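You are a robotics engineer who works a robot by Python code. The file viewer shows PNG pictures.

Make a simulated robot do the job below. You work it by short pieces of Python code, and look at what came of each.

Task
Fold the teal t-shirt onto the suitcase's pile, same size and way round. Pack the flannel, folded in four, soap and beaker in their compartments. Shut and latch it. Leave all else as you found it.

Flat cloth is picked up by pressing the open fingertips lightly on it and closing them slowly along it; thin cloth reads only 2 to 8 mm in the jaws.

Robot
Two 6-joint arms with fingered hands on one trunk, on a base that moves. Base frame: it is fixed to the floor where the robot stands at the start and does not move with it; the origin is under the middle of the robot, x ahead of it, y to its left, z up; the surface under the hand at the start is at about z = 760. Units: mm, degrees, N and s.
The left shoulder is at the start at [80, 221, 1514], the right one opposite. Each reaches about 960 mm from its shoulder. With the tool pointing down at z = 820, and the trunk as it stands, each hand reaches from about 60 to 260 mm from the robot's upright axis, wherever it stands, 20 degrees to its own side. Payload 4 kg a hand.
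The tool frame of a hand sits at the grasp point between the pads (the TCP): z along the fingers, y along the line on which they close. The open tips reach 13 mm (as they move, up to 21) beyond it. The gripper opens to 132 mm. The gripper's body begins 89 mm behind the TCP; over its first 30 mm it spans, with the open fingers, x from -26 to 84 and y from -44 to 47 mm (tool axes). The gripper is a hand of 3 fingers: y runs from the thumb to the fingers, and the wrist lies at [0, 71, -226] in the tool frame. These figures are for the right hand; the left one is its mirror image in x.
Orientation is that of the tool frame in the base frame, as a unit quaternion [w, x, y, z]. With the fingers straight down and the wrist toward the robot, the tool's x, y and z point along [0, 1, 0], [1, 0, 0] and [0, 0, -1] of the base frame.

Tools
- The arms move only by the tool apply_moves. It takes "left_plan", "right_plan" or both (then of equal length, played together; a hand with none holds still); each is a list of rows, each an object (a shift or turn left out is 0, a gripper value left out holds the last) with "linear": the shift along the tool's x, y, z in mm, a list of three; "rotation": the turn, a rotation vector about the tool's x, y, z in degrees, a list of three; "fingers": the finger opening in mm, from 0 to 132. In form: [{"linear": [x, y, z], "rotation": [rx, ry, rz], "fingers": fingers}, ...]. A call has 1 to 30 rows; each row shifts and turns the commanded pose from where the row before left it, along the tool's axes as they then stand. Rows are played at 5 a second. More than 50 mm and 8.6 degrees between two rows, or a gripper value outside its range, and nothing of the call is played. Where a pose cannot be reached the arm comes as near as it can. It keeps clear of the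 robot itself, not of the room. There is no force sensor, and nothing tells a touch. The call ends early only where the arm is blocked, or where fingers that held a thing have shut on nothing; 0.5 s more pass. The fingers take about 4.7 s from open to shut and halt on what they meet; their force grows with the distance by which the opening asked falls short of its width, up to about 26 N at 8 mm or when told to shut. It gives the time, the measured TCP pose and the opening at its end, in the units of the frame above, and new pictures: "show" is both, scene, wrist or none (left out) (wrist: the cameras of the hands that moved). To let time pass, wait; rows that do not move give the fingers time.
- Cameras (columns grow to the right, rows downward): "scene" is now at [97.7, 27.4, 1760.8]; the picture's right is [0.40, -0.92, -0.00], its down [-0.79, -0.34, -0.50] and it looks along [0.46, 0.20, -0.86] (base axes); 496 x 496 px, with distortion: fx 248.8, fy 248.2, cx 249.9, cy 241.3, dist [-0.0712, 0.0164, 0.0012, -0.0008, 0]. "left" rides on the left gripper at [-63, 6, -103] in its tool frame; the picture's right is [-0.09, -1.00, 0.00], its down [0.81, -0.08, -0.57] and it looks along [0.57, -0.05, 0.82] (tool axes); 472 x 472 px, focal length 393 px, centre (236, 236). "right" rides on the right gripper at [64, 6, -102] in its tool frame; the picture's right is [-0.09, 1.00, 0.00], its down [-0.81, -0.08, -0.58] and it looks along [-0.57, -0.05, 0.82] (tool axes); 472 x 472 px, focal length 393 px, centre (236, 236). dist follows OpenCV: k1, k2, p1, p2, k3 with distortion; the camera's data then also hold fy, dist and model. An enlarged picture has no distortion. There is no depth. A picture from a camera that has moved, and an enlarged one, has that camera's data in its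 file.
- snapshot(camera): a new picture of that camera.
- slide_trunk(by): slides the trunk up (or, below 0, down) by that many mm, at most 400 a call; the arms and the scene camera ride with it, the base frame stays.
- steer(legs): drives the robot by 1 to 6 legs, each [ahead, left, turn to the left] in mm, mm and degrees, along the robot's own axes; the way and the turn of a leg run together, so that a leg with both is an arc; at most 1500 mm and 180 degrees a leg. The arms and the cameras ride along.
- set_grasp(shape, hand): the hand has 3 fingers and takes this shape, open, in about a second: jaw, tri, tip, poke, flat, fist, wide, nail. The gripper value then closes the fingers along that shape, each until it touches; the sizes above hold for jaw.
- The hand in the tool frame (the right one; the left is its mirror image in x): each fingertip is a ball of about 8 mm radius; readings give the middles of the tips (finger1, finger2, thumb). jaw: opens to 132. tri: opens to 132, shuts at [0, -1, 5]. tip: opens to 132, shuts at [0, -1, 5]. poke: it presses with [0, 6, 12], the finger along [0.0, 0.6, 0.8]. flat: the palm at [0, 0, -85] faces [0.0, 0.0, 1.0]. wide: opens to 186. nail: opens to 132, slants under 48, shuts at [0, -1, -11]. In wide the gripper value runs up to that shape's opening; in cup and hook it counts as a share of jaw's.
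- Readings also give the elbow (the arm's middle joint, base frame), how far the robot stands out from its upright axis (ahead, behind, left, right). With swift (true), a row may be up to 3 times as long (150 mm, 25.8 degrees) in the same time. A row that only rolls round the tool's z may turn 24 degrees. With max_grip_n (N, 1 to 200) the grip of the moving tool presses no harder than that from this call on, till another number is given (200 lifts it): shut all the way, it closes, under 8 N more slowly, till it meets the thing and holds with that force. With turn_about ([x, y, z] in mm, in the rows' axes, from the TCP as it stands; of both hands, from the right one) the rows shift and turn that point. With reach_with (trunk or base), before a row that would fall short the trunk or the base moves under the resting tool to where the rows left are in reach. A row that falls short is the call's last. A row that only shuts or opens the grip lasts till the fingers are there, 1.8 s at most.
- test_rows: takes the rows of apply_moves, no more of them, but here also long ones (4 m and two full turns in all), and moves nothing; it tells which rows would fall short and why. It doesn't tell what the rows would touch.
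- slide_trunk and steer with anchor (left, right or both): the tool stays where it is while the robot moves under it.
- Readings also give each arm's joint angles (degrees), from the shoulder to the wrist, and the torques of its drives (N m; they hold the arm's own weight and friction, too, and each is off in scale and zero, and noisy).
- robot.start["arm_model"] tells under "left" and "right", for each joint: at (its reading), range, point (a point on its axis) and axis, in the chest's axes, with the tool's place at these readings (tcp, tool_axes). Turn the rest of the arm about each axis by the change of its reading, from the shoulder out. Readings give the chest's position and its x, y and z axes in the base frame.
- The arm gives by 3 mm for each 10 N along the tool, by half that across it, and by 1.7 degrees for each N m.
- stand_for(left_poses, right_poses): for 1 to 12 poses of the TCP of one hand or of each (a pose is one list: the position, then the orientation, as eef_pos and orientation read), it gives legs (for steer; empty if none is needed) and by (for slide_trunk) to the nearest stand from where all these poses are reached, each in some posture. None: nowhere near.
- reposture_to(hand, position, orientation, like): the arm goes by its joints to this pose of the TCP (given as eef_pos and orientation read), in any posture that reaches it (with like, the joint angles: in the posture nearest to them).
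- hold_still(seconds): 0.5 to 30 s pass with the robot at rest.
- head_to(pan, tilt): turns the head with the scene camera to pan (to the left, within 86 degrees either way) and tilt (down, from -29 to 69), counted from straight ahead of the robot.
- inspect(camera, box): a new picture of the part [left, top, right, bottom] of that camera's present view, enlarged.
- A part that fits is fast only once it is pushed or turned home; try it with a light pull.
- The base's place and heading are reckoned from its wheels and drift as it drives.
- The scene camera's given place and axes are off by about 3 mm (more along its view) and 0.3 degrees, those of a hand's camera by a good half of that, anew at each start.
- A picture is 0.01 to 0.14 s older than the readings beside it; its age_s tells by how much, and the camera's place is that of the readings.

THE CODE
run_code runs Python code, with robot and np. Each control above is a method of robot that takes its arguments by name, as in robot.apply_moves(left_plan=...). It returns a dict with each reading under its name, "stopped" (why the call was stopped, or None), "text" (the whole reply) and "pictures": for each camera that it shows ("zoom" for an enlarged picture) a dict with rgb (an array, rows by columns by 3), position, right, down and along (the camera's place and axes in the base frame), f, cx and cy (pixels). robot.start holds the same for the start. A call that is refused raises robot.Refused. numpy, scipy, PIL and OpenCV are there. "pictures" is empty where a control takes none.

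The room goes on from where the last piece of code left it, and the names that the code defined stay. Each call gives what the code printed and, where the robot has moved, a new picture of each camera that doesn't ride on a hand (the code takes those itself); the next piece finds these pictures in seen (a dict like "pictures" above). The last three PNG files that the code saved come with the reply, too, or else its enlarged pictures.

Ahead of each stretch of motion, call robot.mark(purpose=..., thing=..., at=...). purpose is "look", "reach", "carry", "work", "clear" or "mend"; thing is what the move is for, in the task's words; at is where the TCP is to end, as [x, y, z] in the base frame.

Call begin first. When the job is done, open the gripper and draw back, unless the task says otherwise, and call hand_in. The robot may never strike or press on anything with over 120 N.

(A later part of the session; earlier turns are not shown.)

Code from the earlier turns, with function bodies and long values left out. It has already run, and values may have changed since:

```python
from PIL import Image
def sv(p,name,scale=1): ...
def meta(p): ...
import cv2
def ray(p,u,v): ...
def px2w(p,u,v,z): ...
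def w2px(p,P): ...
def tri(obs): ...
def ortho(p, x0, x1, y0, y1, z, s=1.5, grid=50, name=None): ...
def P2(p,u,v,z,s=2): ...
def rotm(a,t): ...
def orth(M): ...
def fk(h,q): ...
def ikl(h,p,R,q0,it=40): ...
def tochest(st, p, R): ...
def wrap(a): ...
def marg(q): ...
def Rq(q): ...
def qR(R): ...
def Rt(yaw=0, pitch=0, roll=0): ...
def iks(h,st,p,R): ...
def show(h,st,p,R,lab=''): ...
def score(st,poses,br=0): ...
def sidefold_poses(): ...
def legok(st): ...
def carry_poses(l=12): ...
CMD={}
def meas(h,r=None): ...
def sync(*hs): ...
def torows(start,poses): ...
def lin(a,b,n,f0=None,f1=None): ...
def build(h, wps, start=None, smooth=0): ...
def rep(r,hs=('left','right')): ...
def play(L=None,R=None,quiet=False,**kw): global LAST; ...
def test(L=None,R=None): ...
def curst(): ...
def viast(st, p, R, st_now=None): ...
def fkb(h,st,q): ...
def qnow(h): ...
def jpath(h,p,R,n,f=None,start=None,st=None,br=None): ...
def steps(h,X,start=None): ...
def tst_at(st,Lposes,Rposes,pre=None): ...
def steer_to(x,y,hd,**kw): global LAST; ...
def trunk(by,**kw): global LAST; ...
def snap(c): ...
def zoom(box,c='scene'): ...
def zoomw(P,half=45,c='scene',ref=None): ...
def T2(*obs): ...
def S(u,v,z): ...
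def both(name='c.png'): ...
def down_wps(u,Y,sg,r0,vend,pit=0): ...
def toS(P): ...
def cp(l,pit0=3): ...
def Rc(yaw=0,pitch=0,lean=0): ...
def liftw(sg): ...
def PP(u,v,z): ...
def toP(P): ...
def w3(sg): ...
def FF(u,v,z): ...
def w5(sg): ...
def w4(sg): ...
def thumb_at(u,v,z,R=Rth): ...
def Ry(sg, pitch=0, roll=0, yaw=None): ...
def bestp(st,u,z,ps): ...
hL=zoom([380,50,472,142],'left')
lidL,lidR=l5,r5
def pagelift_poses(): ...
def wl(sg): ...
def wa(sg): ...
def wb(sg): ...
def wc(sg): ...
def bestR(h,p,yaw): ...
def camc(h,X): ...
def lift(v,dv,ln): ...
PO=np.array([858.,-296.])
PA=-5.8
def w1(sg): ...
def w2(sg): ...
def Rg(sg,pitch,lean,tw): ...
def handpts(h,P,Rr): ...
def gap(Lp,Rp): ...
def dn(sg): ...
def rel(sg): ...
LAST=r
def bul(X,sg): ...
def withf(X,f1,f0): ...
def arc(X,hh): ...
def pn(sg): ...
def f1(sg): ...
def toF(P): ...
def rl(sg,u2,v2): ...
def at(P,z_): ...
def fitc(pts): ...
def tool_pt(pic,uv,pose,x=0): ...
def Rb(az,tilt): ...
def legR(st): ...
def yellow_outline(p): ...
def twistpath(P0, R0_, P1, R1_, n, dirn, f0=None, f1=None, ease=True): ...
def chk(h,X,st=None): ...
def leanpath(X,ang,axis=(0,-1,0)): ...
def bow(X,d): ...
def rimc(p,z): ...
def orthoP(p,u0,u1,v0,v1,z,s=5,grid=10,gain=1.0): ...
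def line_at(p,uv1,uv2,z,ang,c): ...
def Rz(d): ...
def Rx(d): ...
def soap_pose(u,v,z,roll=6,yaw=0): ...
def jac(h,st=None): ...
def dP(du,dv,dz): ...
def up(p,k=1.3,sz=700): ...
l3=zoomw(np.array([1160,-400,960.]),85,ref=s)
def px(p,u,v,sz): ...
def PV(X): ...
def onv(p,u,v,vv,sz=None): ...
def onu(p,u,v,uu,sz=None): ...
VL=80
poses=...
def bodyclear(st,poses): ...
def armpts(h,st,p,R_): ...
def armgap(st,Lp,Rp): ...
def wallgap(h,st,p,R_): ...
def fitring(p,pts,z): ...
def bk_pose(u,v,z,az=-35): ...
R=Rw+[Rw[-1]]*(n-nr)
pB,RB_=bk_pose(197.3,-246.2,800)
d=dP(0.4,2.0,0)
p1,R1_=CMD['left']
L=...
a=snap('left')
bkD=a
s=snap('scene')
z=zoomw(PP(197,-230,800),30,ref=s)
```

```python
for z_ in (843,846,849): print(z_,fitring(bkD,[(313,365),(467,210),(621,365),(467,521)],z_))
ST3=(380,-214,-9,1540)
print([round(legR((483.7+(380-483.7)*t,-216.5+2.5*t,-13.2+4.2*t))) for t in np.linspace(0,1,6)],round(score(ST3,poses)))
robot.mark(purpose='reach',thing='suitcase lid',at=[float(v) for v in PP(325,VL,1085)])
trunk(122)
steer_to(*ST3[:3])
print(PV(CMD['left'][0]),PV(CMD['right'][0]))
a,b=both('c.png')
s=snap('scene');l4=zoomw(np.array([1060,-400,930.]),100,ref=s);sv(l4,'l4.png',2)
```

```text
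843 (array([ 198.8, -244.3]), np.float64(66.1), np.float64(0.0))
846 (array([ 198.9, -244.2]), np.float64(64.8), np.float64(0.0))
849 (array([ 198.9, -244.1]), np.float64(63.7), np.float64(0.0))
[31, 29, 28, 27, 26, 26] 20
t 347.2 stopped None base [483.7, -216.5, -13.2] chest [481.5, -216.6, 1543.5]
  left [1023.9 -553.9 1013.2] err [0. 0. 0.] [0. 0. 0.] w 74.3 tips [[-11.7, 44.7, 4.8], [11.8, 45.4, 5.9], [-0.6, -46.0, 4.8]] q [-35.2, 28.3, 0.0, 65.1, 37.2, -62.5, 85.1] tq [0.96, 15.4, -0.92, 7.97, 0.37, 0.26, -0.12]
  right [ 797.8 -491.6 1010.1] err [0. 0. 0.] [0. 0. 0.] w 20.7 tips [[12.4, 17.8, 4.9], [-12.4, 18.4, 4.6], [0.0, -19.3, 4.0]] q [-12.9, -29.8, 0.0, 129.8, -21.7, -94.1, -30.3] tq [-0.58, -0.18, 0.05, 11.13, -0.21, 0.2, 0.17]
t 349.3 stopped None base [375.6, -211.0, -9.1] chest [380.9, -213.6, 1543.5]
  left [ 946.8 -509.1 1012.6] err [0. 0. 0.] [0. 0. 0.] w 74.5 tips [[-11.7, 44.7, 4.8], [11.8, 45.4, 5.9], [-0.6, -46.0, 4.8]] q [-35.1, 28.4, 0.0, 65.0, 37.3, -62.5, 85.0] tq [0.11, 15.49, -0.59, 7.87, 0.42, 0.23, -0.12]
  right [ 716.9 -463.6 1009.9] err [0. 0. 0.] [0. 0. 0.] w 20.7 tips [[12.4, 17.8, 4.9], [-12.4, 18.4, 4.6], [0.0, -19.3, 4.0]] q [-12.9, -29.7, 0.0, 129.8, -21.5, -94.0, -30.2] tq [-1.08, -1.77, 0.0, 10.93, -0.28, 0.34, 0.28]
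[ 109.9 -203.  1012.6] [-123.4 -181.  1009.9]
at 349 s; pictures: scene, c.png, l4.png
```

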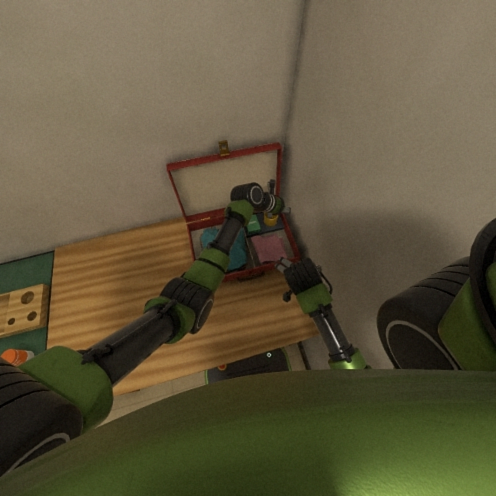

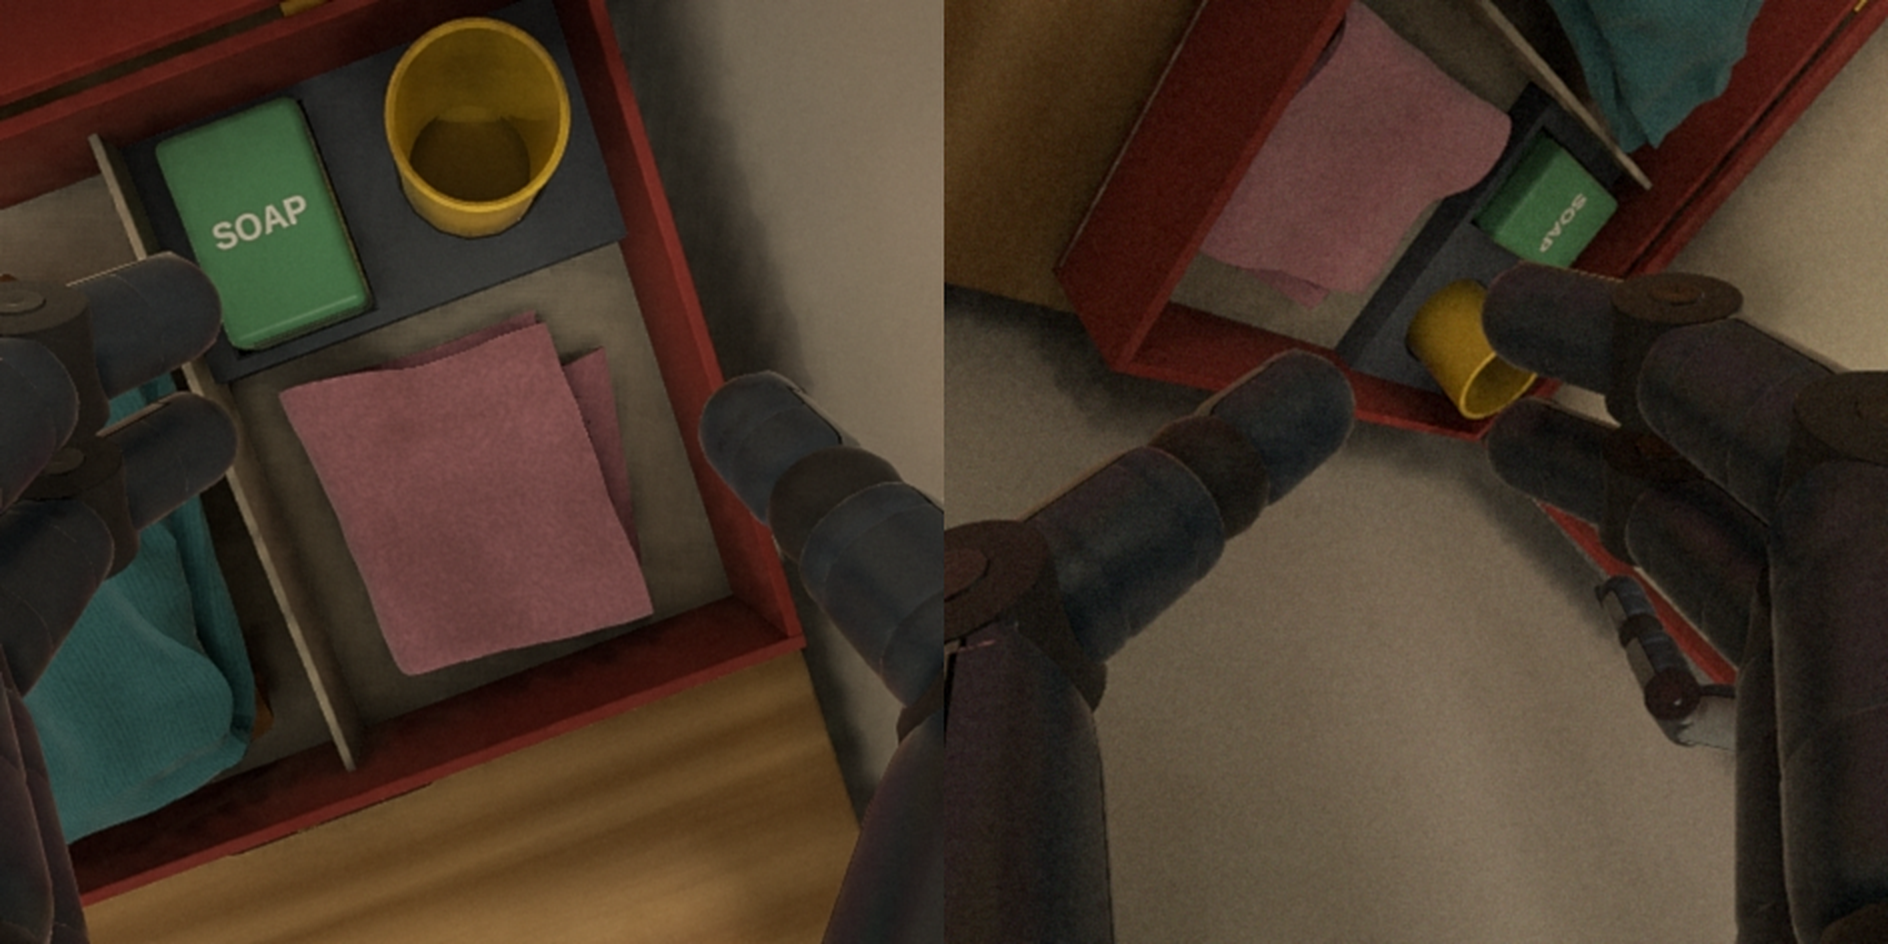

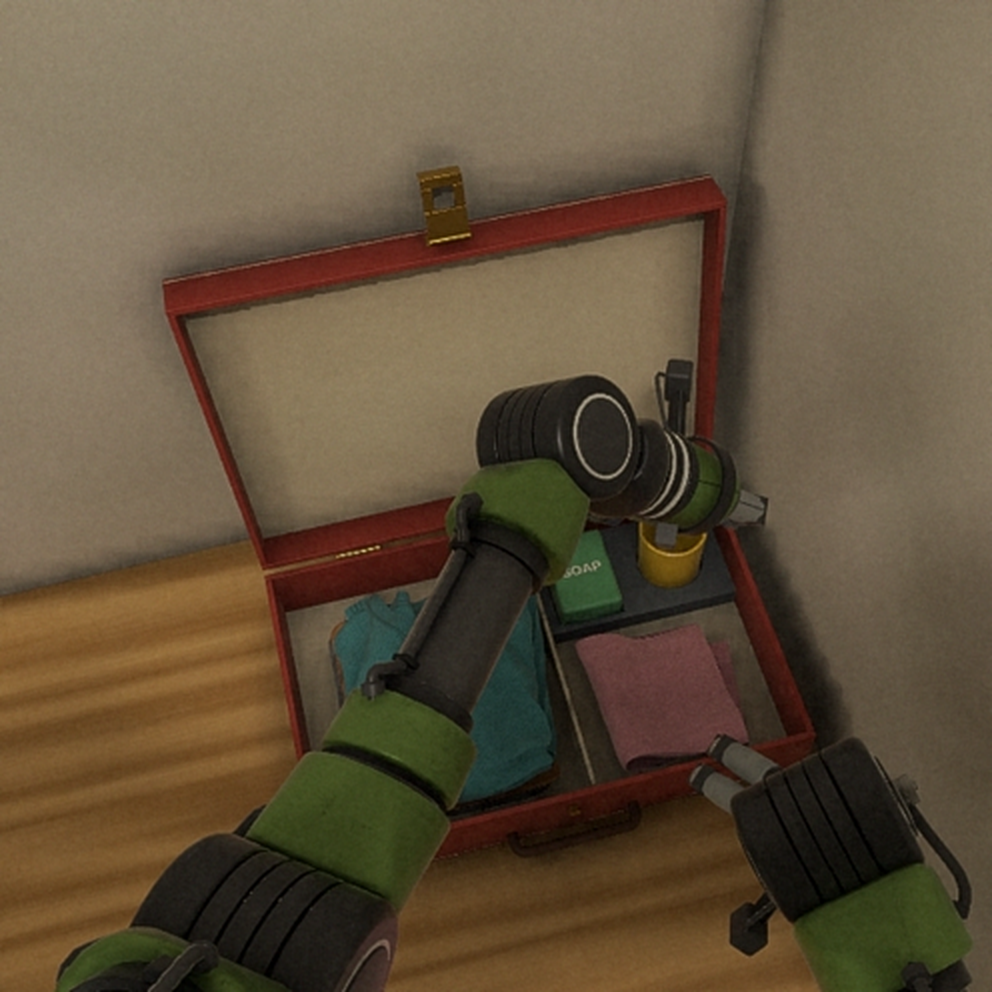

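```python
caseL=a;caseR=b
print('FR corner outer',PV(T2((caseL,805,644),(caseR,1120-944,373))[0]),T2((caseL,805,644),(caseR,1120-944,373))[1])
print('divider end',PV(T2((caseL,95,136),(caseR,1648-944,185))[0]),T2((caseL,95,136),(caseR,1648-944,185))[1])
for z_ in (827,830,833):
    print(z_,'front outer',[PV(P2(caseL,u,v,z_)) for u,v in ((805,645),(500,756),(90,905))],'inner',[PV(P2(caseL,u,v,z_)) for u,v in ((787,637),(100,885))],'back inner',[PV(P2(caseL,u,v,z_)) for u,v in ((0,141),(380,5))])
print('foam',PV(P2(caseL,627,235,785.5)),PV(P2(caseL,372,306,785.5)),'hinge end',PV(P2(caseL,283,10,831)))
print('scene: BL',PV(P2(l4,264,575,830)),'FR',PV(P2(l4,815,738,830)))
print('lid TL front',onv(l4,168,316,136.8),'back',onv(l4,163,281,136.8),'TR',onv(l4,726,205,-306.2),onv(l4,711,176,-306.2))
print('l3-l4 TLf',T2((l3,80,411),(l4,168,316)),PV(T2((l3,80,411),(l4,168,316))[0]),'TLb',PV(T2((l3,73,364),(l4,163,281))[0]))
Image.fromarray(orthoP(caseL,-80,280,-330,0,830,s=2.8,grid=20,gain=1.7)).save('o.png')
```

```text
FR corner outer [ -32.5 -301.1  833.1] 1.4
divider end [ 252.1 -105.9  804.3] 0.0
827 front outer [array([ -36.4, -304.1,  827. ]), array([ -36.4, -170.2,  827. ]), array([-36.3,  10.4, 827. ])] inner [array([ -30.5, -298. ,  827. ]), array([-29.5,   3.1, 827. ])] back inner [array([252.6, -79.7, 827. ]), array([ 251.3, -226.7,  827. ])]
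830 front outer [array([ -34.9, -303.1,  830. ]), array([ -34.9, -170.5,  830. ]), array([-34.7,   8.3, 830. ])] inner [array([ -29. , -297.1,  830. ]), array([-28.1,   1.1, 830. ])] back inner [array([251.3, -80.9, 830. ]), array([ 250. , -226.4,  830. ])]
833 front outer [array([ -33.4, -302.1,  833. ]), array([ -33.3, -170.8,  833. ]), array([-33.2,   6.2, 833. ])] inner [array([ -27.5, -296.1,  833. ]), array([-26.6,  -0.9, 833. ])] back inner [array([250. , -82.1, 833. ]), array([ 248.8, -226.2,  833. ])]
foam [ 147.3 -297.9  785.5] [ 156.2 -183.6  785.5] hinge end [ 259.2 -193.1  831. ]
scene: BL [259.5 137.3 830. ] FR [ -34.6 -303.5  830. ]
lid TL front [ 312.9  136.8 1114.3] back [ 351.6  136.8 1112.7] TR [ 316.6 -306.2 1112.2] [ 353.9 -306.2 1110. ]
l3-l4 TLf (array([1145.9, -194.3, 1149.8]), np.float64(0.2)) [ 276.1  130.3 1149.8] TLb [ 342.5  135.1 1121.2]
at 349 s; pictures: o.png
```

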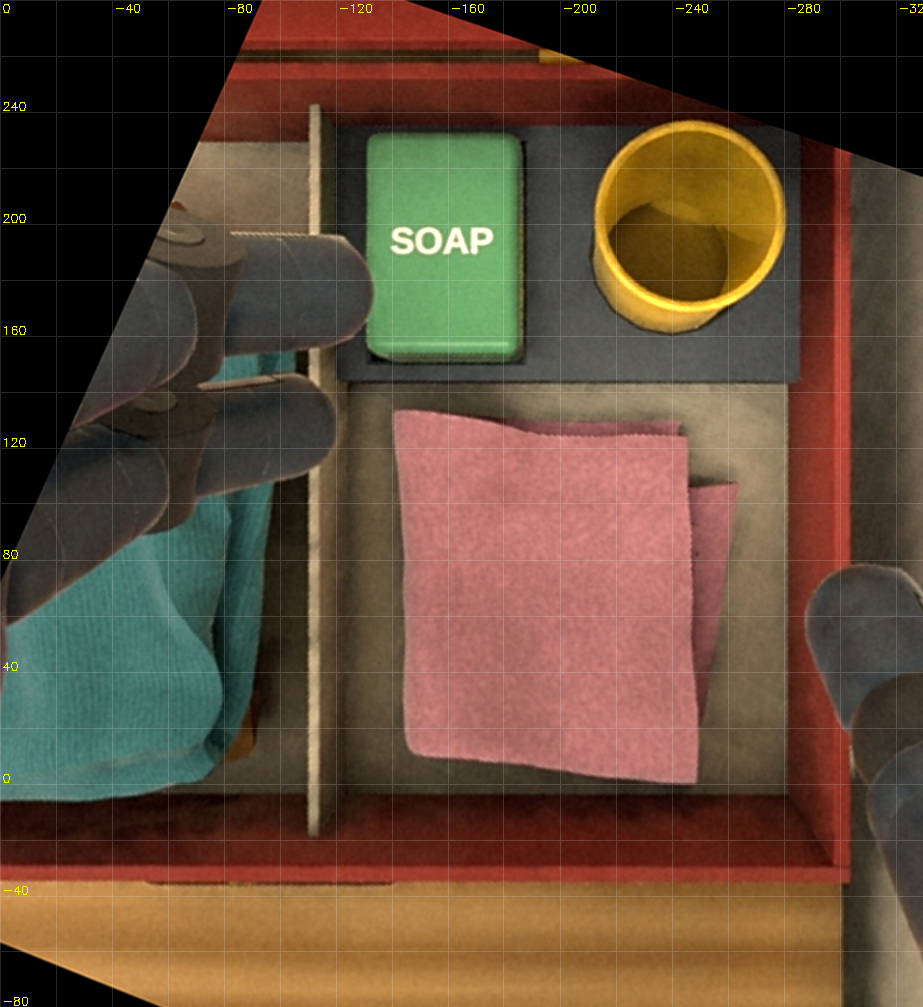

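```python
st=curst();VL=80
preL=PP(268,VL,1140);RL0=Rc(PA,42,0)
n=13
X=twistpath(*CMD['left'],preL,RL0,n,-1,75,50)
L=[]
for i,(p_,R_,f_) in enumerate(X):
    t=(i+1)/n;L.append((p_+dP(-28*np.sin(np.pi*t),0,0),R_,f_))
print(steps('left',L),chk('left',L),[armgap(st,l,CMD['right']) for l in L])
print([round(max(toP(p_)[0]+r_ for p_,r_ in handpts('left',*l[:2]))) for l in L])
r=robot.test_rows(left_plan=torows(CMD['left'],L));print(r['text'][:400])
if 'every row is in reach' in r['text']:
    robot.mark(purpose='reach',thing='suitcase lid',at=[float(v) for v in PP(325,VL,1085)])
    play(L=L)
    a=snap('left');lidA=a;sv(a,'l.png',2)
    s=snap('scene');l5=zoomw(np.array([1060,-400,930.]),100,ref=s);sv(l5,'l5.png',2)
```

```text
(np.float64(30.4), np.float64(5.6)) [47, 41, 35, 30, 25, 21, 17, 13, 10, 8, 6, 5, 5] [118, 127, 136, 145, 154, 163, 172, 182, 192, 201, 207, 213, 220]
[145, 146, 153, 161, 170, 181, 193, 206, 220, 236, 252, 269, 286]
every row is in reach
left fingertips at the last pose, as now bent (base frame): [[1166.0, -259.0, 1168.0], [1169.0, -235.0, 1167.0], [1099.0, -240.0, 1108.0]]
t 352.5 stopped None base [375.5, -211.0, -9.1] chest [379.0, -212.4, 1543.5]
  left [1130.9 -242.5 1141.5] err [-1.8  1.   1.5] [-0.3 -0.  -0.1] w 50.2 tips [[-12.4, 33.2, 5.1], [12.3, 33.4, 4.9], [-0.8, -33.1, 3.8]] q [-13.5, 36.5, 0.0, 75.5, -0.4, -109.8, 16.5] tq [0.44, 17.93, -0.67, 6.97, -0.07, 0.01, -0.12]
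at 353 s; pictures: scene, l.png, l5.png
```

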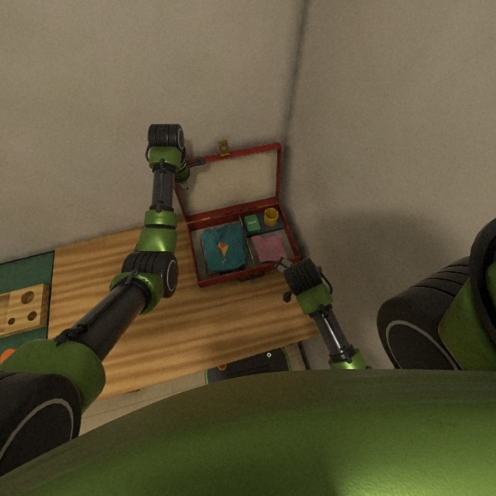

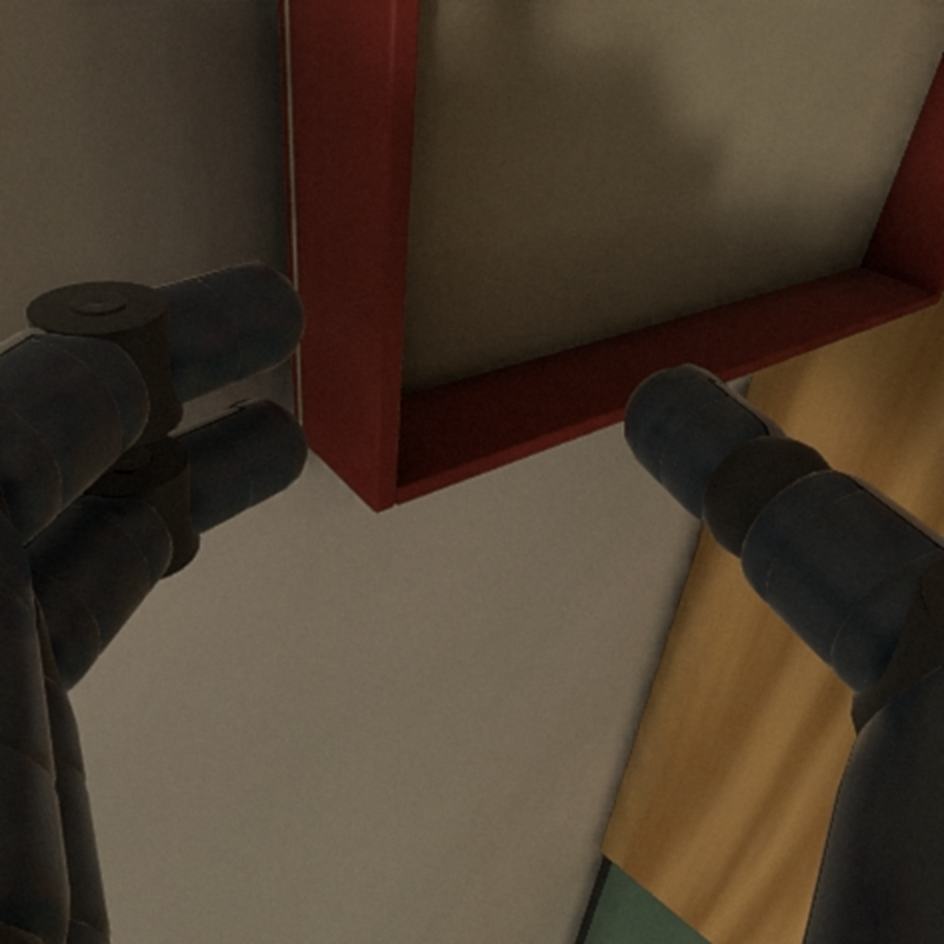

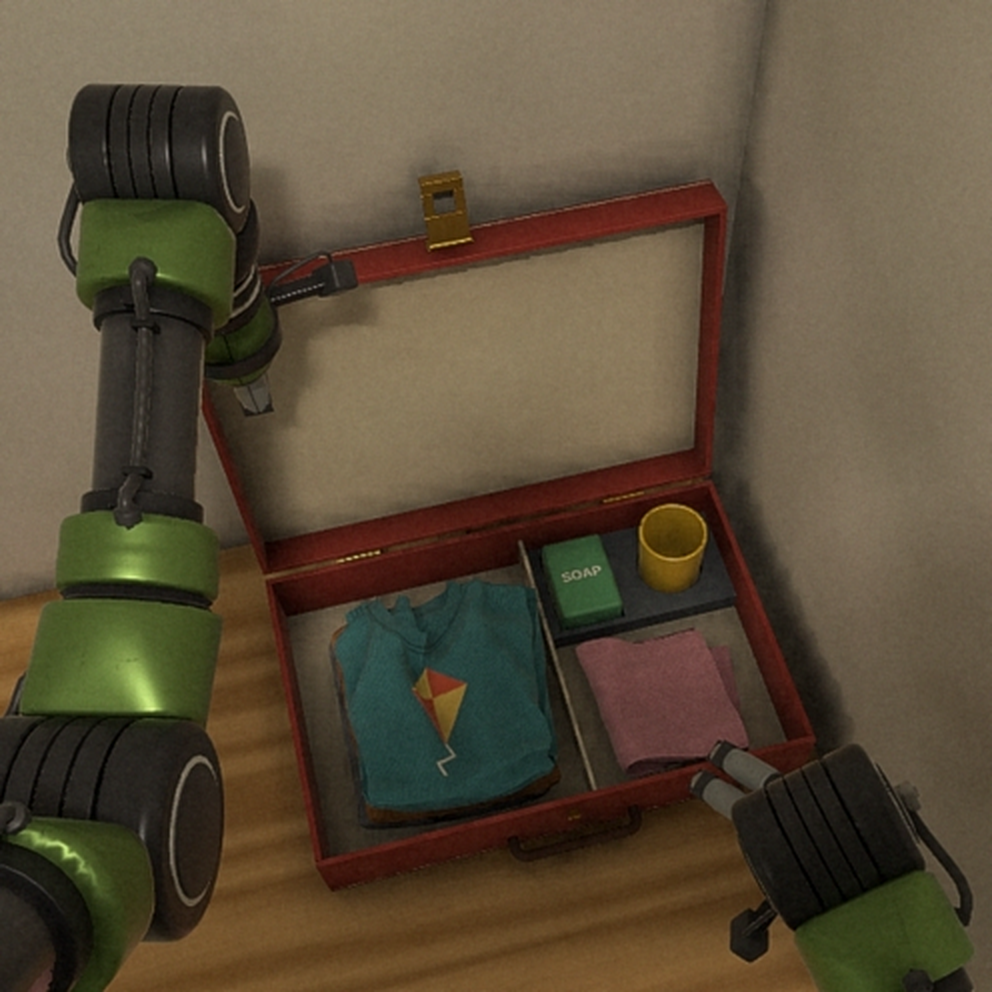

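```python
print('A',PV(T2((lidA,379,512),(l4,168,316))[0]),T2((lidA,379,512),(l4,168,316))[1],'B',PV(T2((lidA,305,446),(l4,163,281))[0]))
for vv in (136,139,142): print(vv,'A',onv(lidA,379,512,vv),'B',onv(lidA,305,446,vv),'side rim',onv(lidA,620,423,vv),onv(lidA,940,302,vv))
for z_ in (1110,1114,1118): print(z_,'back edge',[PV(P2(lidA,u,v,z_)) for u,v in ((283,0),(292,260),(301,420))],'front edge',[PV(P2(lidA,u,v,z_+6.5)) for u,v in ((402,0),(379,505))])
print('table back edge',[PV(P2(lidA,u,v,759.5)) for u,v in ((752,378),(604,855))])
print(PV(np.array(lidA['position'])))
print('thumb joints',[tool_pt(lidA,uv,meas('left'),0) for uv in ((672,415),(765,485))],'finger',[tool_pt(lidA,uv,meas('left'),-12) for uv in ((255,315),)],tool_pt(lidA,(97,306),meas('left'),-22))
```

```text
A [ 311.   136.3 1117.7] 2.3 B [ 347.3  136.5 1114.8]
136 A [ 311.5  136.  1118.8] B [ 345.4  136.  1114.4] side rim [ 296.5  136.  1035.5] [260.9 136.  828.4]
139 A [ 314.3  139.  1116.2] B [ 349.1  139.  1111.7] side rim [ 298.9  139.  1030.7] [262.4 139.  818.4]
142 A [ 317.1  142.  1113.5] B [ 352.7  142.  1108.9] side rim [ 301.3  142.  1026. ] [263.9 142.  808.3]
1110 back edge [array([ 353.8,   34.3, 1110. ]), array([ 354. ,   88.5, 1110. ]), array([ 352.7,  133. , 1110. ])] front edge [array([ 312.6,   29.6, 1116.5]), array([ 314. ,  136.5, 1116.5])]
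1114 back edge [array([ 348.4,   33.7, 1114. ]), array([ 348.6,   86. , 1114. ]), array([ 347.3,  129. , 1114. ])] front edge [array([ 308.4,   29.2, 1120.5]), array([ 309.8,  132.1, 1120.5])]
1118 back edge [array([ 343. ,   33.2, 1118. ]), array([ 343.2,   83.5, 1118. ]), array([ 342. ,  124.9, 1118. ])] front edge [array([ 304.2,   28.8, 1124.5]), array([ 305.6,  127.6, 1124.5])]
table back edge [array([352.7, 236.4, 759.5]), array([341.4, 781.9, 759.5])]
[ 202.3   18.4 1222.5]
thumb joints [array([  0. , -31.7,   8.1]), array([ -0. , -41.6, -10.1])] finger [array([-12. ,  34.7,   6.6])] [-22.   47.2 -16.1]
at 353 s; pictures: none, as the robot has not moved
```

```python
Image.fromarray(up(hL,1.6,1100)).save('h.png')
# wall plane from texture match between two pictures of one stand
def wallimg(p,u0,v0,v1,z0,z1,s=1.0):
    V=v1-(np.arange(int((v1-v0)*s))+.5)/s;Z=z1-(np.arange(int((z1-z0)*s))+.5)/s
    ZZ,VV=np.meshgrid(Z,V,indexing='ij');UU=u0-0.022*(VV-80);a_=np.radians(PA)
    P=np.stack([PO[0]+UU*np.cos(a_)-VV*np.sin(a_),PO[1]+UU*np.sin(a_)+VV*np.cos(a_),ZZ],-1)
    uv=w2px(p,P).astype(np.float32)
    g=p['rgb'].astype(np.float32).mean(2)
    im=cv2.remap(g,uv[...,0],uv[...,1],cv2.INTER_LINEAR,borderValue=float('nan'))
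    return cv2.GaussianBlur(im,(0,0),2.5*s)-cv2.GaussianBlur(im,(0,0),9*s)
for nm,(pa_,pb_,box) in dict(LR=(lidL,lidR,(-120,120,1190,1330)),A4=(lidA,l4,(180,330,880,1060)),A3=(lidA,l3,(180,300,880,1060))).items():
    out=[]
    for u0 in range(345,405,4):
        A_=wallimg(pa_,u0,*box);B_=wallimg(pb_,u0,*box);m=np.isfinite(A_)&np.isfinite(B_)&(np.abs(A_)<1.5)&(np.abs(B_)<1.5)
        out.append((u0,round(float(np.corrcoef(A_[m],B_[m])[0,1]),2) if m.sum()>500 else None))
    print(nm,m.sum(),out)
```

```text
LR 0 [(345, None), (349, None), (353, None), (357, None), (361, None), (365, None), (369, None), (373, None), (377, None), (381, None), (385, None), (389, None), (393, None), (397, None), (401, None)]
A4 6293 [(345, -0.07), (349, -0.0), (353, 0.02), (357, 0.08), (361, 0.2), (365, 0.14), (369, 0.03), (373, -0.0), (377, 0.07), (381, 0.1), (385, 0.13), (389, 0.08), (393, 0.05), (397, 0.03), (401, 0.04)]
A3 443 [(345, -0.24), (349, -0.2), (353, 0.09), (357, 0.18), (361, 0.09), (365, -0.13), (369, -0.24), (373, -0.11), (377, -0.11), (381, 0.06), (385, 0.25), (389, 0.24), (393, 0.07), (397, -0.06), (401, None)]
at 353 s; pictures: h.png
```

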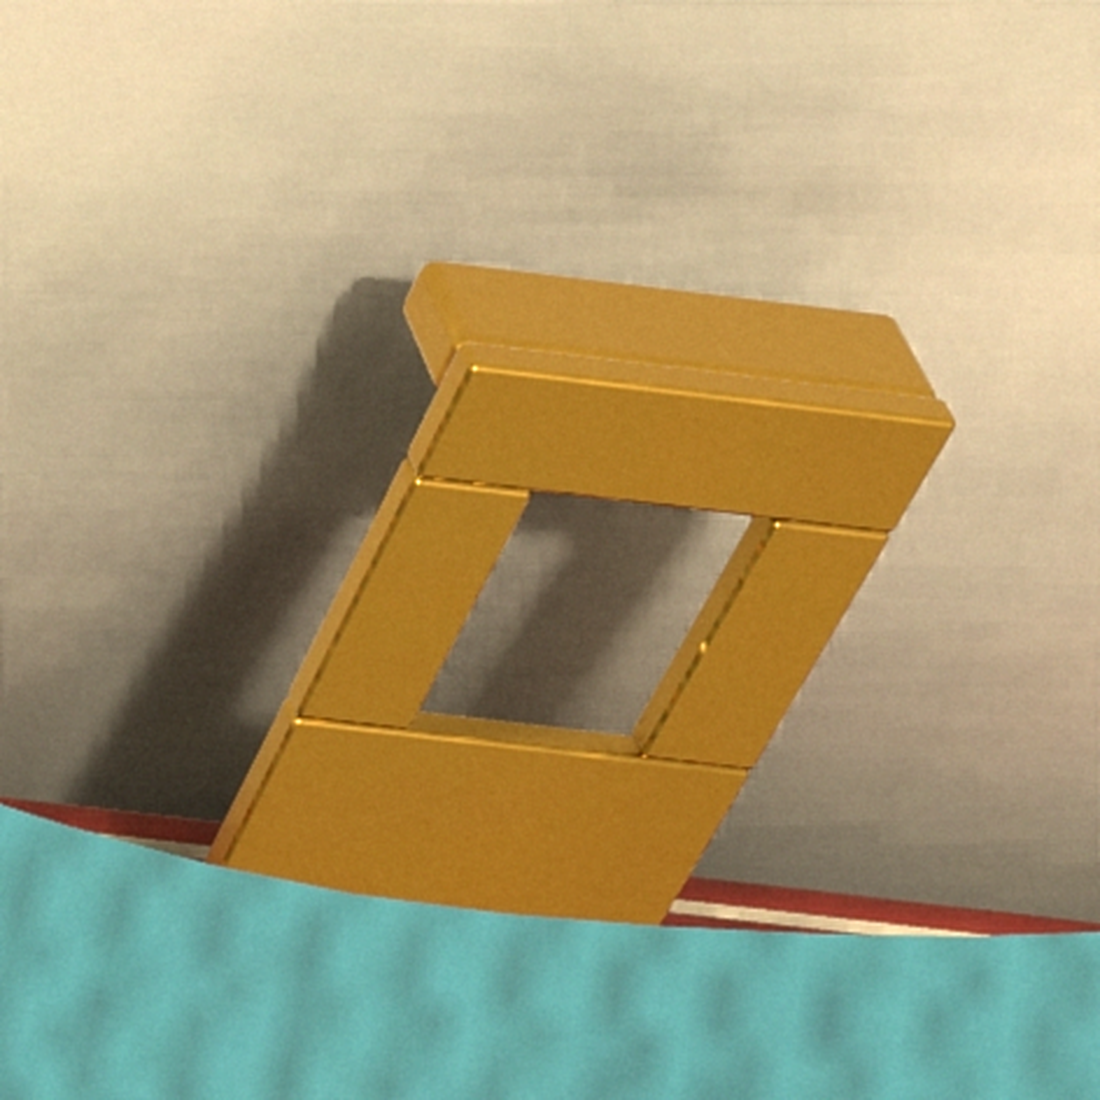

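```python
HG=np.array([259.,831.])
def lidpt(al,a_,b_,v=None):
    s_,c_=np.sin(np.radians(al)),np.cos(np.radians(al))
    return PP(HG[0]-a_*c_+b_*s_,VL if v is None else v,HG[1]+a_*s_+b_*c_)
print(PV(lidpt(100,292.5,1)),PV(lidpt(100,292.5,37.5)))
def fpose(al,th,a_,b_,w=50):
    Rr=Rc(PA,th,0);return lidpt(al,a_,b_)-Rr@np.array([0,w/2+8.3,5]),Rr
for zt in (st[3],1583):
  s2=(*st[:3],zt)
  for al in (100,95,90,85,80,75,70,60,50,40,30):
    o=[(th,round(score(s2,[('left',*fpose(al,th,295,45))]))) for th in (25,30,35,40,45,50,55,60)]
    print(zt,al,o)
```

```text
[ 310.8   80.  1118.9] [ 346.7   80.  1112.5]
1539.5 100 [(25, -99), (30, -2), (35, 13), (40, 20), (45, 23), (50, 27), (55, 32), (60, 37)]
1539.5 95 [(25, 8), (30, 9), (35, 11), (40, 14), (45, 18), (50, 22), (55, 27), (60, 33)]
1539.5 90 [(25, 1), (30, 3), (35, 6), (40, 9), (45, 14), (50, 18), (55, 24), (60, 29)]
1539.5 85 [(25, -4), (30, -2), (35, 2), (40, 6), (45, 10), (50, 15), (55, 21), (60, 27)]
1539.5 80 [(25, -8), (30, -5), (35, -1), (40, 3), (45, 8), (50, 13), (55, 18), (60, 24)]
1539.5 75 [(25, -11), (30, -8), (35, -4), (40, 1), (45, 6), (50, 11), (55, 17), (60, 23)]
1539.5 70 [(25, -13), (30, -10), (35, -6), (40, -1), (45, 4), (50, 10), (55, 16), (60, 22)]
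1539.5 60 [(25, -16), (30, -12), (35, -7), (40, -2), (45, 4), (50, 9), (55, 16), (60, 22)]
1539.5 50 [(25, -15), (30, -11), (35, -6), (40, 0), (45, 5), (50, 12), (55, 18), (60, 25)]
1539.5 40 [(25, -12), (30, -7), (35, -2), (40, 4), (45, 10), (50, 16), (55, 22), (60, 29)]
1539.5 30 [(25, -7), (30, -2), (35, 4), (40, 10), (45, 16), (50, 22), (55, 29), (60, 35)]
1583 100 [(25, -99), (30, -99), (35, -2), (40, 11), (45, 18), (50, 23), (55, 26), (60, 29)]
1583 95 [(25, -99), (30, 10), (35, 18), (40, 21), (45, 25), (50, 29), (55, 34), (60, 38)]
1583 90 [(25, 8), (30, 10), (35, 12), (40, 16), (45, 20), (50, 25), (55, 30), (60, 36)]
1583 85 [(25, 2), (30, 5), (35, 8), (40, 12), (45, 17), (50, 22), (55, 27), (60, 33)]
1583 80 [(25, -2), (30, 1), (35, 5), (40, 9), (45, 14), (50, 19), (55, 25), (60, 31)]
1583 75 [(25, -5), (30, -2), (35, 3), (40, 7), (45, 12), (50, 18), (55, 24), (60, 30)]
1583 70 [(25, -7), (30, -3), (35, 1), (40, 6), (45, 11), (50, 17), (55, 23), (60, 29)]
1583 60 [(25, -9), (30, -5), (35, 0), (40, 5), (45, 10), (50, 16), (55, 23), (60, 29)]
1583 50 [(25, -9), (30, -4), (35, 1), (40, 7), (45, 13), (50, 19), (55, 25), (60, 32)]
1583 40 [(25, -5), (30, 0), (35, 5), (40, 11), (45, 17), (50, 23), (55, 30), (60, 36)]
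1583 30 [(25, 0), (30, 5), (35, 11), (40, 17), (45, 23), (50, 29), (55, 36), (60, 42)]
at 353 s; pictures: none, as the robot has not moved
```

```python
err0=meas('left')[0]-CMD['left'][0];print(err0)
def fw(u,z,th,w): 
    Rr=Rc(PA,th,0);return (PP(u,VL,z)-Rr@np.array([0,w/2+8.3,5])-err0,Rr,w)
A1=[fw(318,1152,42,50),fw(336,1141,42,48),fw(347,1132,42,44),fw(351,1126,42,39),fw(351.8,1122,42,36),fw(352,1119.5,42,36)]
def arcpose(al):
    th=np.interp(al,[0,30,60,78,100],[56,50,46,44,42]);ph=al-90+th
    w=np.interp(ph,[-35,-30,-10,10,60],[57,51,42,36,36]);wp=w+16.5
    Rr=Rc(PA,th,0)
    if ph>=30:
        psi=np.radians(28+52-ph);af=292.5+7.3*np.cos(psi);bf=37.5+7.3*np.sin(psi)
    else:
        at_=np.interp(ph,[-35,-15,10,30],[283,282,274,297.2-52.5*0.5]);af=at_+wp*np.sin(np.radians(ph));bf=np.interp(ph,[15,30],[45.5,43.1])
    return lidpt(al,af,bf)-Rr@np.array([0,w/2+8.3,5])-err0*np.clip((al-60)/40,0,1),Rr,float(w)
als=[99,97,94.5,92,89,86,83,80,77,74,71,68,65,62]
L=A1+[arcpose(al) for al in als]
print(PV(arcpose(100)[0]),PV(A1[-1][0]),steps('left',L),chk('left',L),[armgap(st,l,CMD['right']) for l in L][::3])
r=robot.test_rows(left_plan=torows(CMD['left'],L));print(r['text'][:400])
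if 'every row is in reach' in r['text']:
    robot.mark(purpose='work',thing='suitcase lid',at=[float(v) for v in PP(-20,VL,860)])
    play(L=L)
    a=snap('left');lidB=a;sv(a,'l.png',2)
    s=snap('scene');l6=zoomw(np.array([1000,-400,950.]),100,ref=s);sv(l6,'l6.png',2)
```

```text
[-1.8  1.   1.5]
[ 330.2   79.2 1102.9] [ 331.    79.2 1104.1] (np.float64(25.2), np.float64(0.3)) [10, 14, 17, 19, 20, 21, 19, 17, 15, 13, 10, 9, 7, 6, 5, 4, 4, 4, 4, 5] [224, 238, 236, 223, 217, 212, 205]
every row is in reach
left fingertips at the last pose, as now bent (base frame): [[1030.0, -245.0, 1113.0], [1032.0, -221.0, 1113.0], [984.0, -228.0, 1065.0]]
t 357.0 stopped None base [375.5, -211.0, -9.1] chest [377.6, -212.2, 1543.5]
  left [1004.4 -229.9 1092.8] err [-2.3  0.8  1. ] [ 0.   0.  -0.3] w 35.9 tips [[-11.6, 25.6, 5.6], [11.8, 26.0, 6.0], [0.0, -27.2, 3.9]] q [-18.7, 14.2, 0.0, 101.2, -2.2, -109.9, 20.9] tq [0.64, 11.2, -0.67, 7.49, 0.0, 0.17, -0.05]
at 357 s; pictures: scene, l.png, l6.png
```

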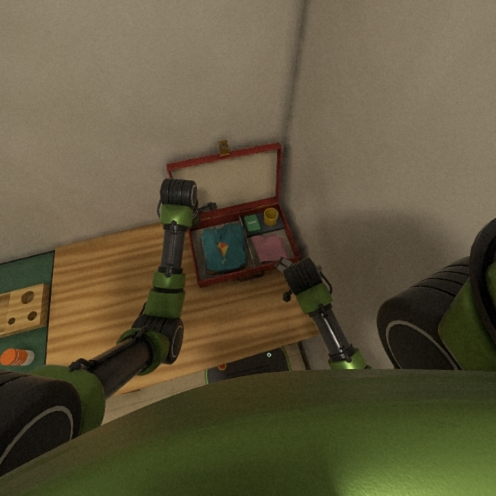

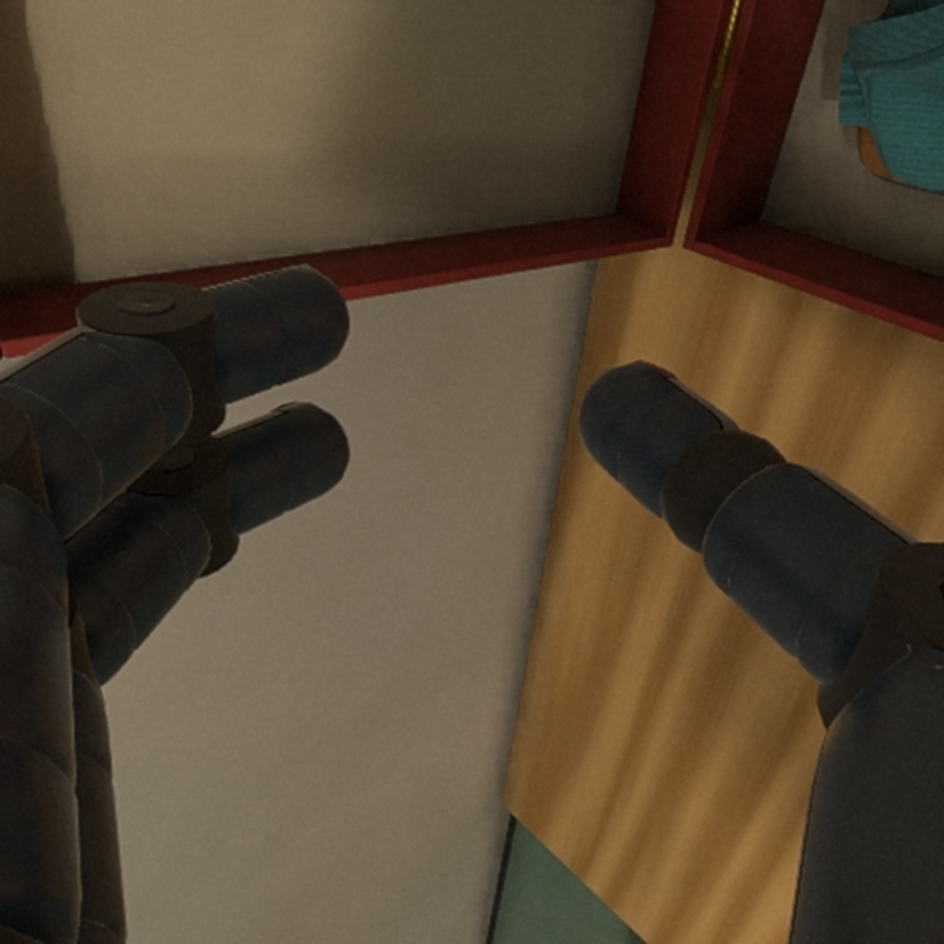

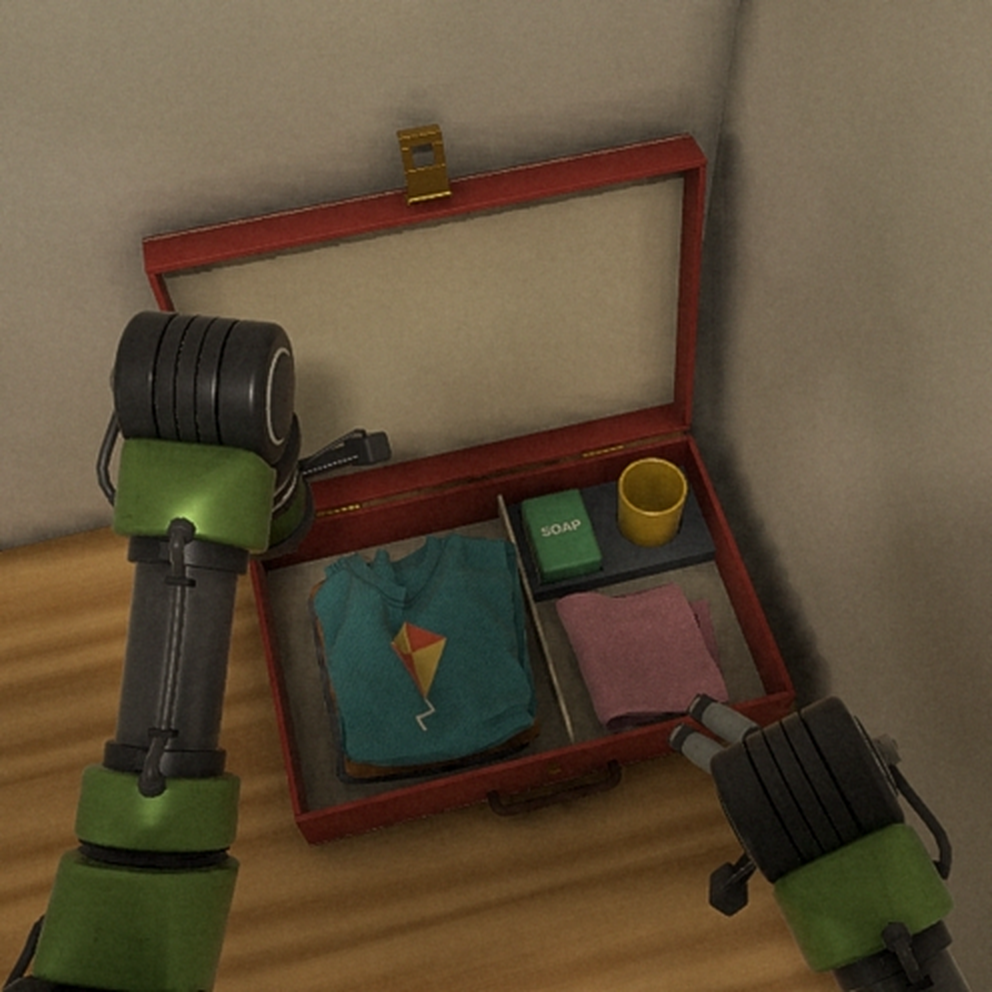

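```python
for vv in (136,): print(vv,'side rim now',onv(lidB,0,357,vv),onv(lidB,350,300,vv),onv(lidB,672,245,vv),'case',onv(lidB,686,247,vv),onv(lidB,940,341,vv))
print('case corner',PV(P2(lidB,686,247,830)),PV(P2(lidB,940,341,830)))
print('TL',onv(l6,146,274,136.8),onv(l6,141,239,136.8),'TR',onv(l6,707,161,-306.2),onv(l6,692,133,-306.2),'FR',PV(P2(l6,795,695,830)),'FL',PV(P2(l6,298,819,830)))
print('before TR',onv(l5,728,210,-306.2),onv(l5,713,181,-306.2),'FR',PV(P2(l5,816,743,830)),'FL',PV(P2(l5,319,863,830)))
ims=[orthoP(p,-90,380,-340,170,830,s=1.7,grid=50,gain=1.3) for p in (l5,l6)]
Image.fromarray(np.hstack(ims)).save('o.png')
```

```text
136 side rim now [ 312.4  136.  1115.3] [ 291.8  136.  1002.2] [263.4 136.  831.2] case [257.9 136.  827.2] [137.2 136.  830. ]
case corner [256.4 135.  830. ] [137.2 136.  830. ]
TL [ 306.2  136.8 1120.9] [ 344.5  136.8 1119.4] TR [ 314.3 -306.2 1116.3] [ 351.1 -306.2 1113.5] FR [ -33.3 -304.2  830. ] FL [-30.5 134.7 830. ]
before TR [ 312.5 -306.2 1115.4] [ 349.5 -306.2 1113.3] FR [ -35.7 -304.2  830. ] FL [-29.4 134.5 830. ]
at 357 s; pictures: o.png
```

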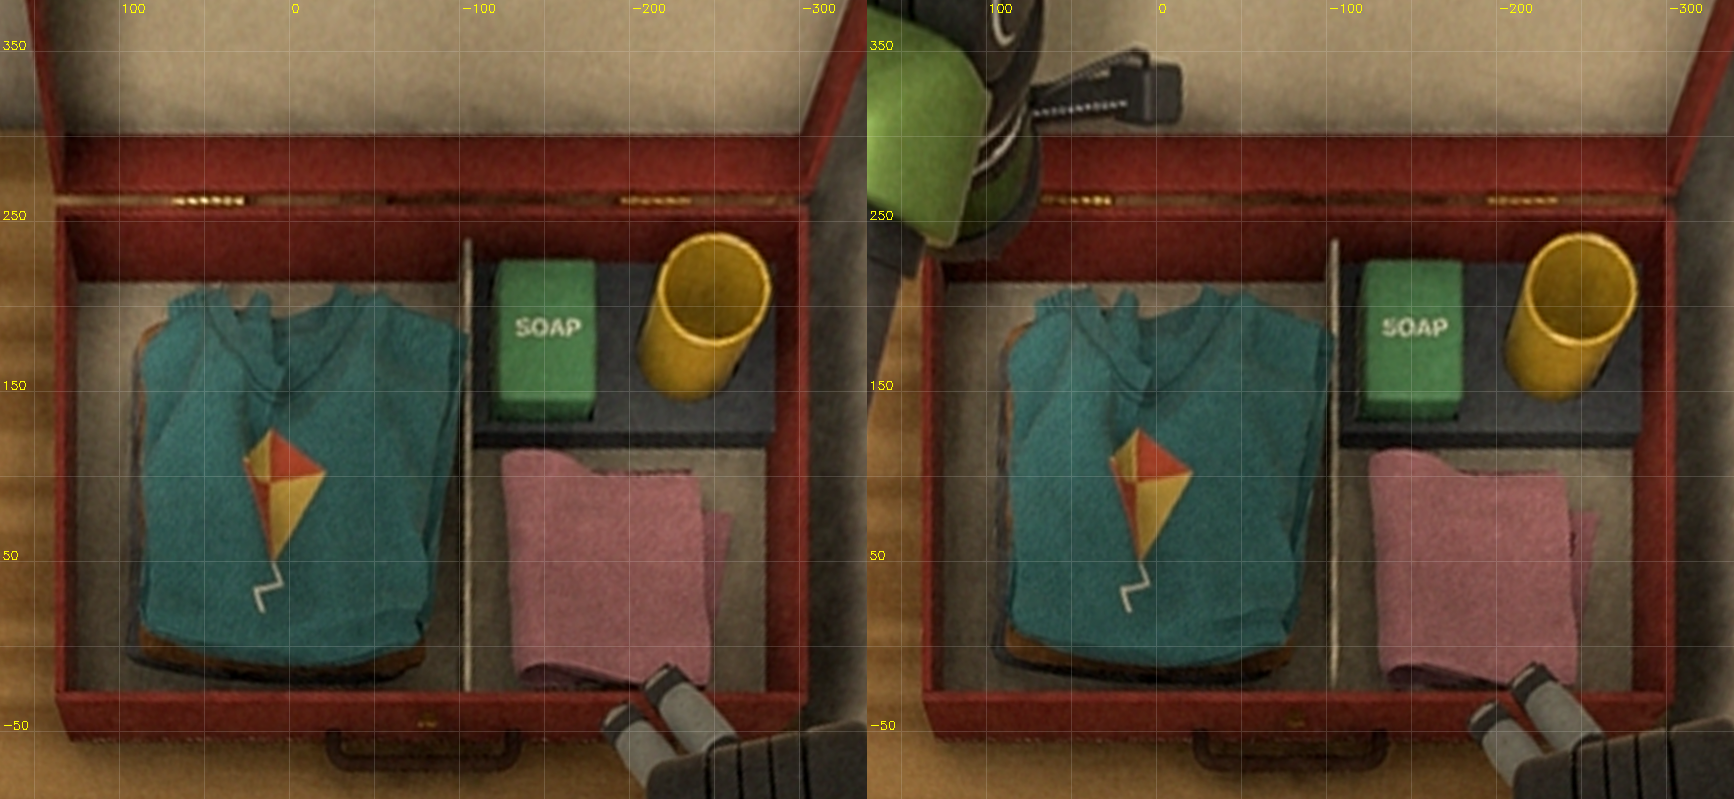

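```python
A2=[fw(205,1124,45,42),fw(240,1131,44,46),fw(275,1135,43,46),fw(305,1136,42,46),fw(330,1134,42,46),fw(345,1130,42,42),fw(351,1125,42,38),fw(352.3,1120.5,42,35),fw(352.3,1117.5,42,35),fw(352.3,1117,42,35)]
print(steps('left',A2),chk('left',A2))
r=robot.test_rows(left_plan=torows(CMD['left'],A2));print(r['text'][:400])
if 'every row is in reach' in r['text']:
    robot.mark(purpose='mend',thing='suitcase lid',at=[float(v) for v in A2[-1][0]])
    play(L=A2)
    a=snap('left');lidC=a;sv(a,'l.png',2)
    z=zoom([60,90,300,330],'left');sv(z,'z.png',2)
    pm,Rm=meas('left');print([PV(pm+Rm@np.array(t)) for t in LAST['left_fingertips']],PV(np.array(a['position'])))
```

```text
(np.float64(43.5), np.float64(1.0)) [5, 6, 8, 10, 14, 17, 19, 21, 21, 21]
every row is in reach
left fingertips at the last pose, as now bent (base frame): [[1215.0, -264.0, 1117.0], [1218.0, -240.0, 1117.0], [1177.0, -248.0, 1082.0]]
t 359.6 stopped None base [375.3, -211.0, -9.1] chest [375.4, -212.2, 1543.5]
  left [1190.4 -249.6 1106.3] err [-5.6  1.1  4.3] [-0.2 -0.7 -0. ] w 34.2 tips [[-11.8, 25.2, 5.3], [12.3, 25.2, 6.5], [0.1, -26.0, 3.6]] q [-12.1, 46.9, 0.0, 50.2, -0.6, -94.5, 15.2] tq [1.93, 20.31, -0.55, 7.75, -0.32, 1.47, -0.14]
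[array([ 348.1,   68. , 1119.5]), array([ 348.9,   92.1, 1118.6]), array([ 309.3,   79.8, 1086. ])] [ 261.3   17.4 1186.5]
at 360 s; pictures: scene, l.png, z.png
```

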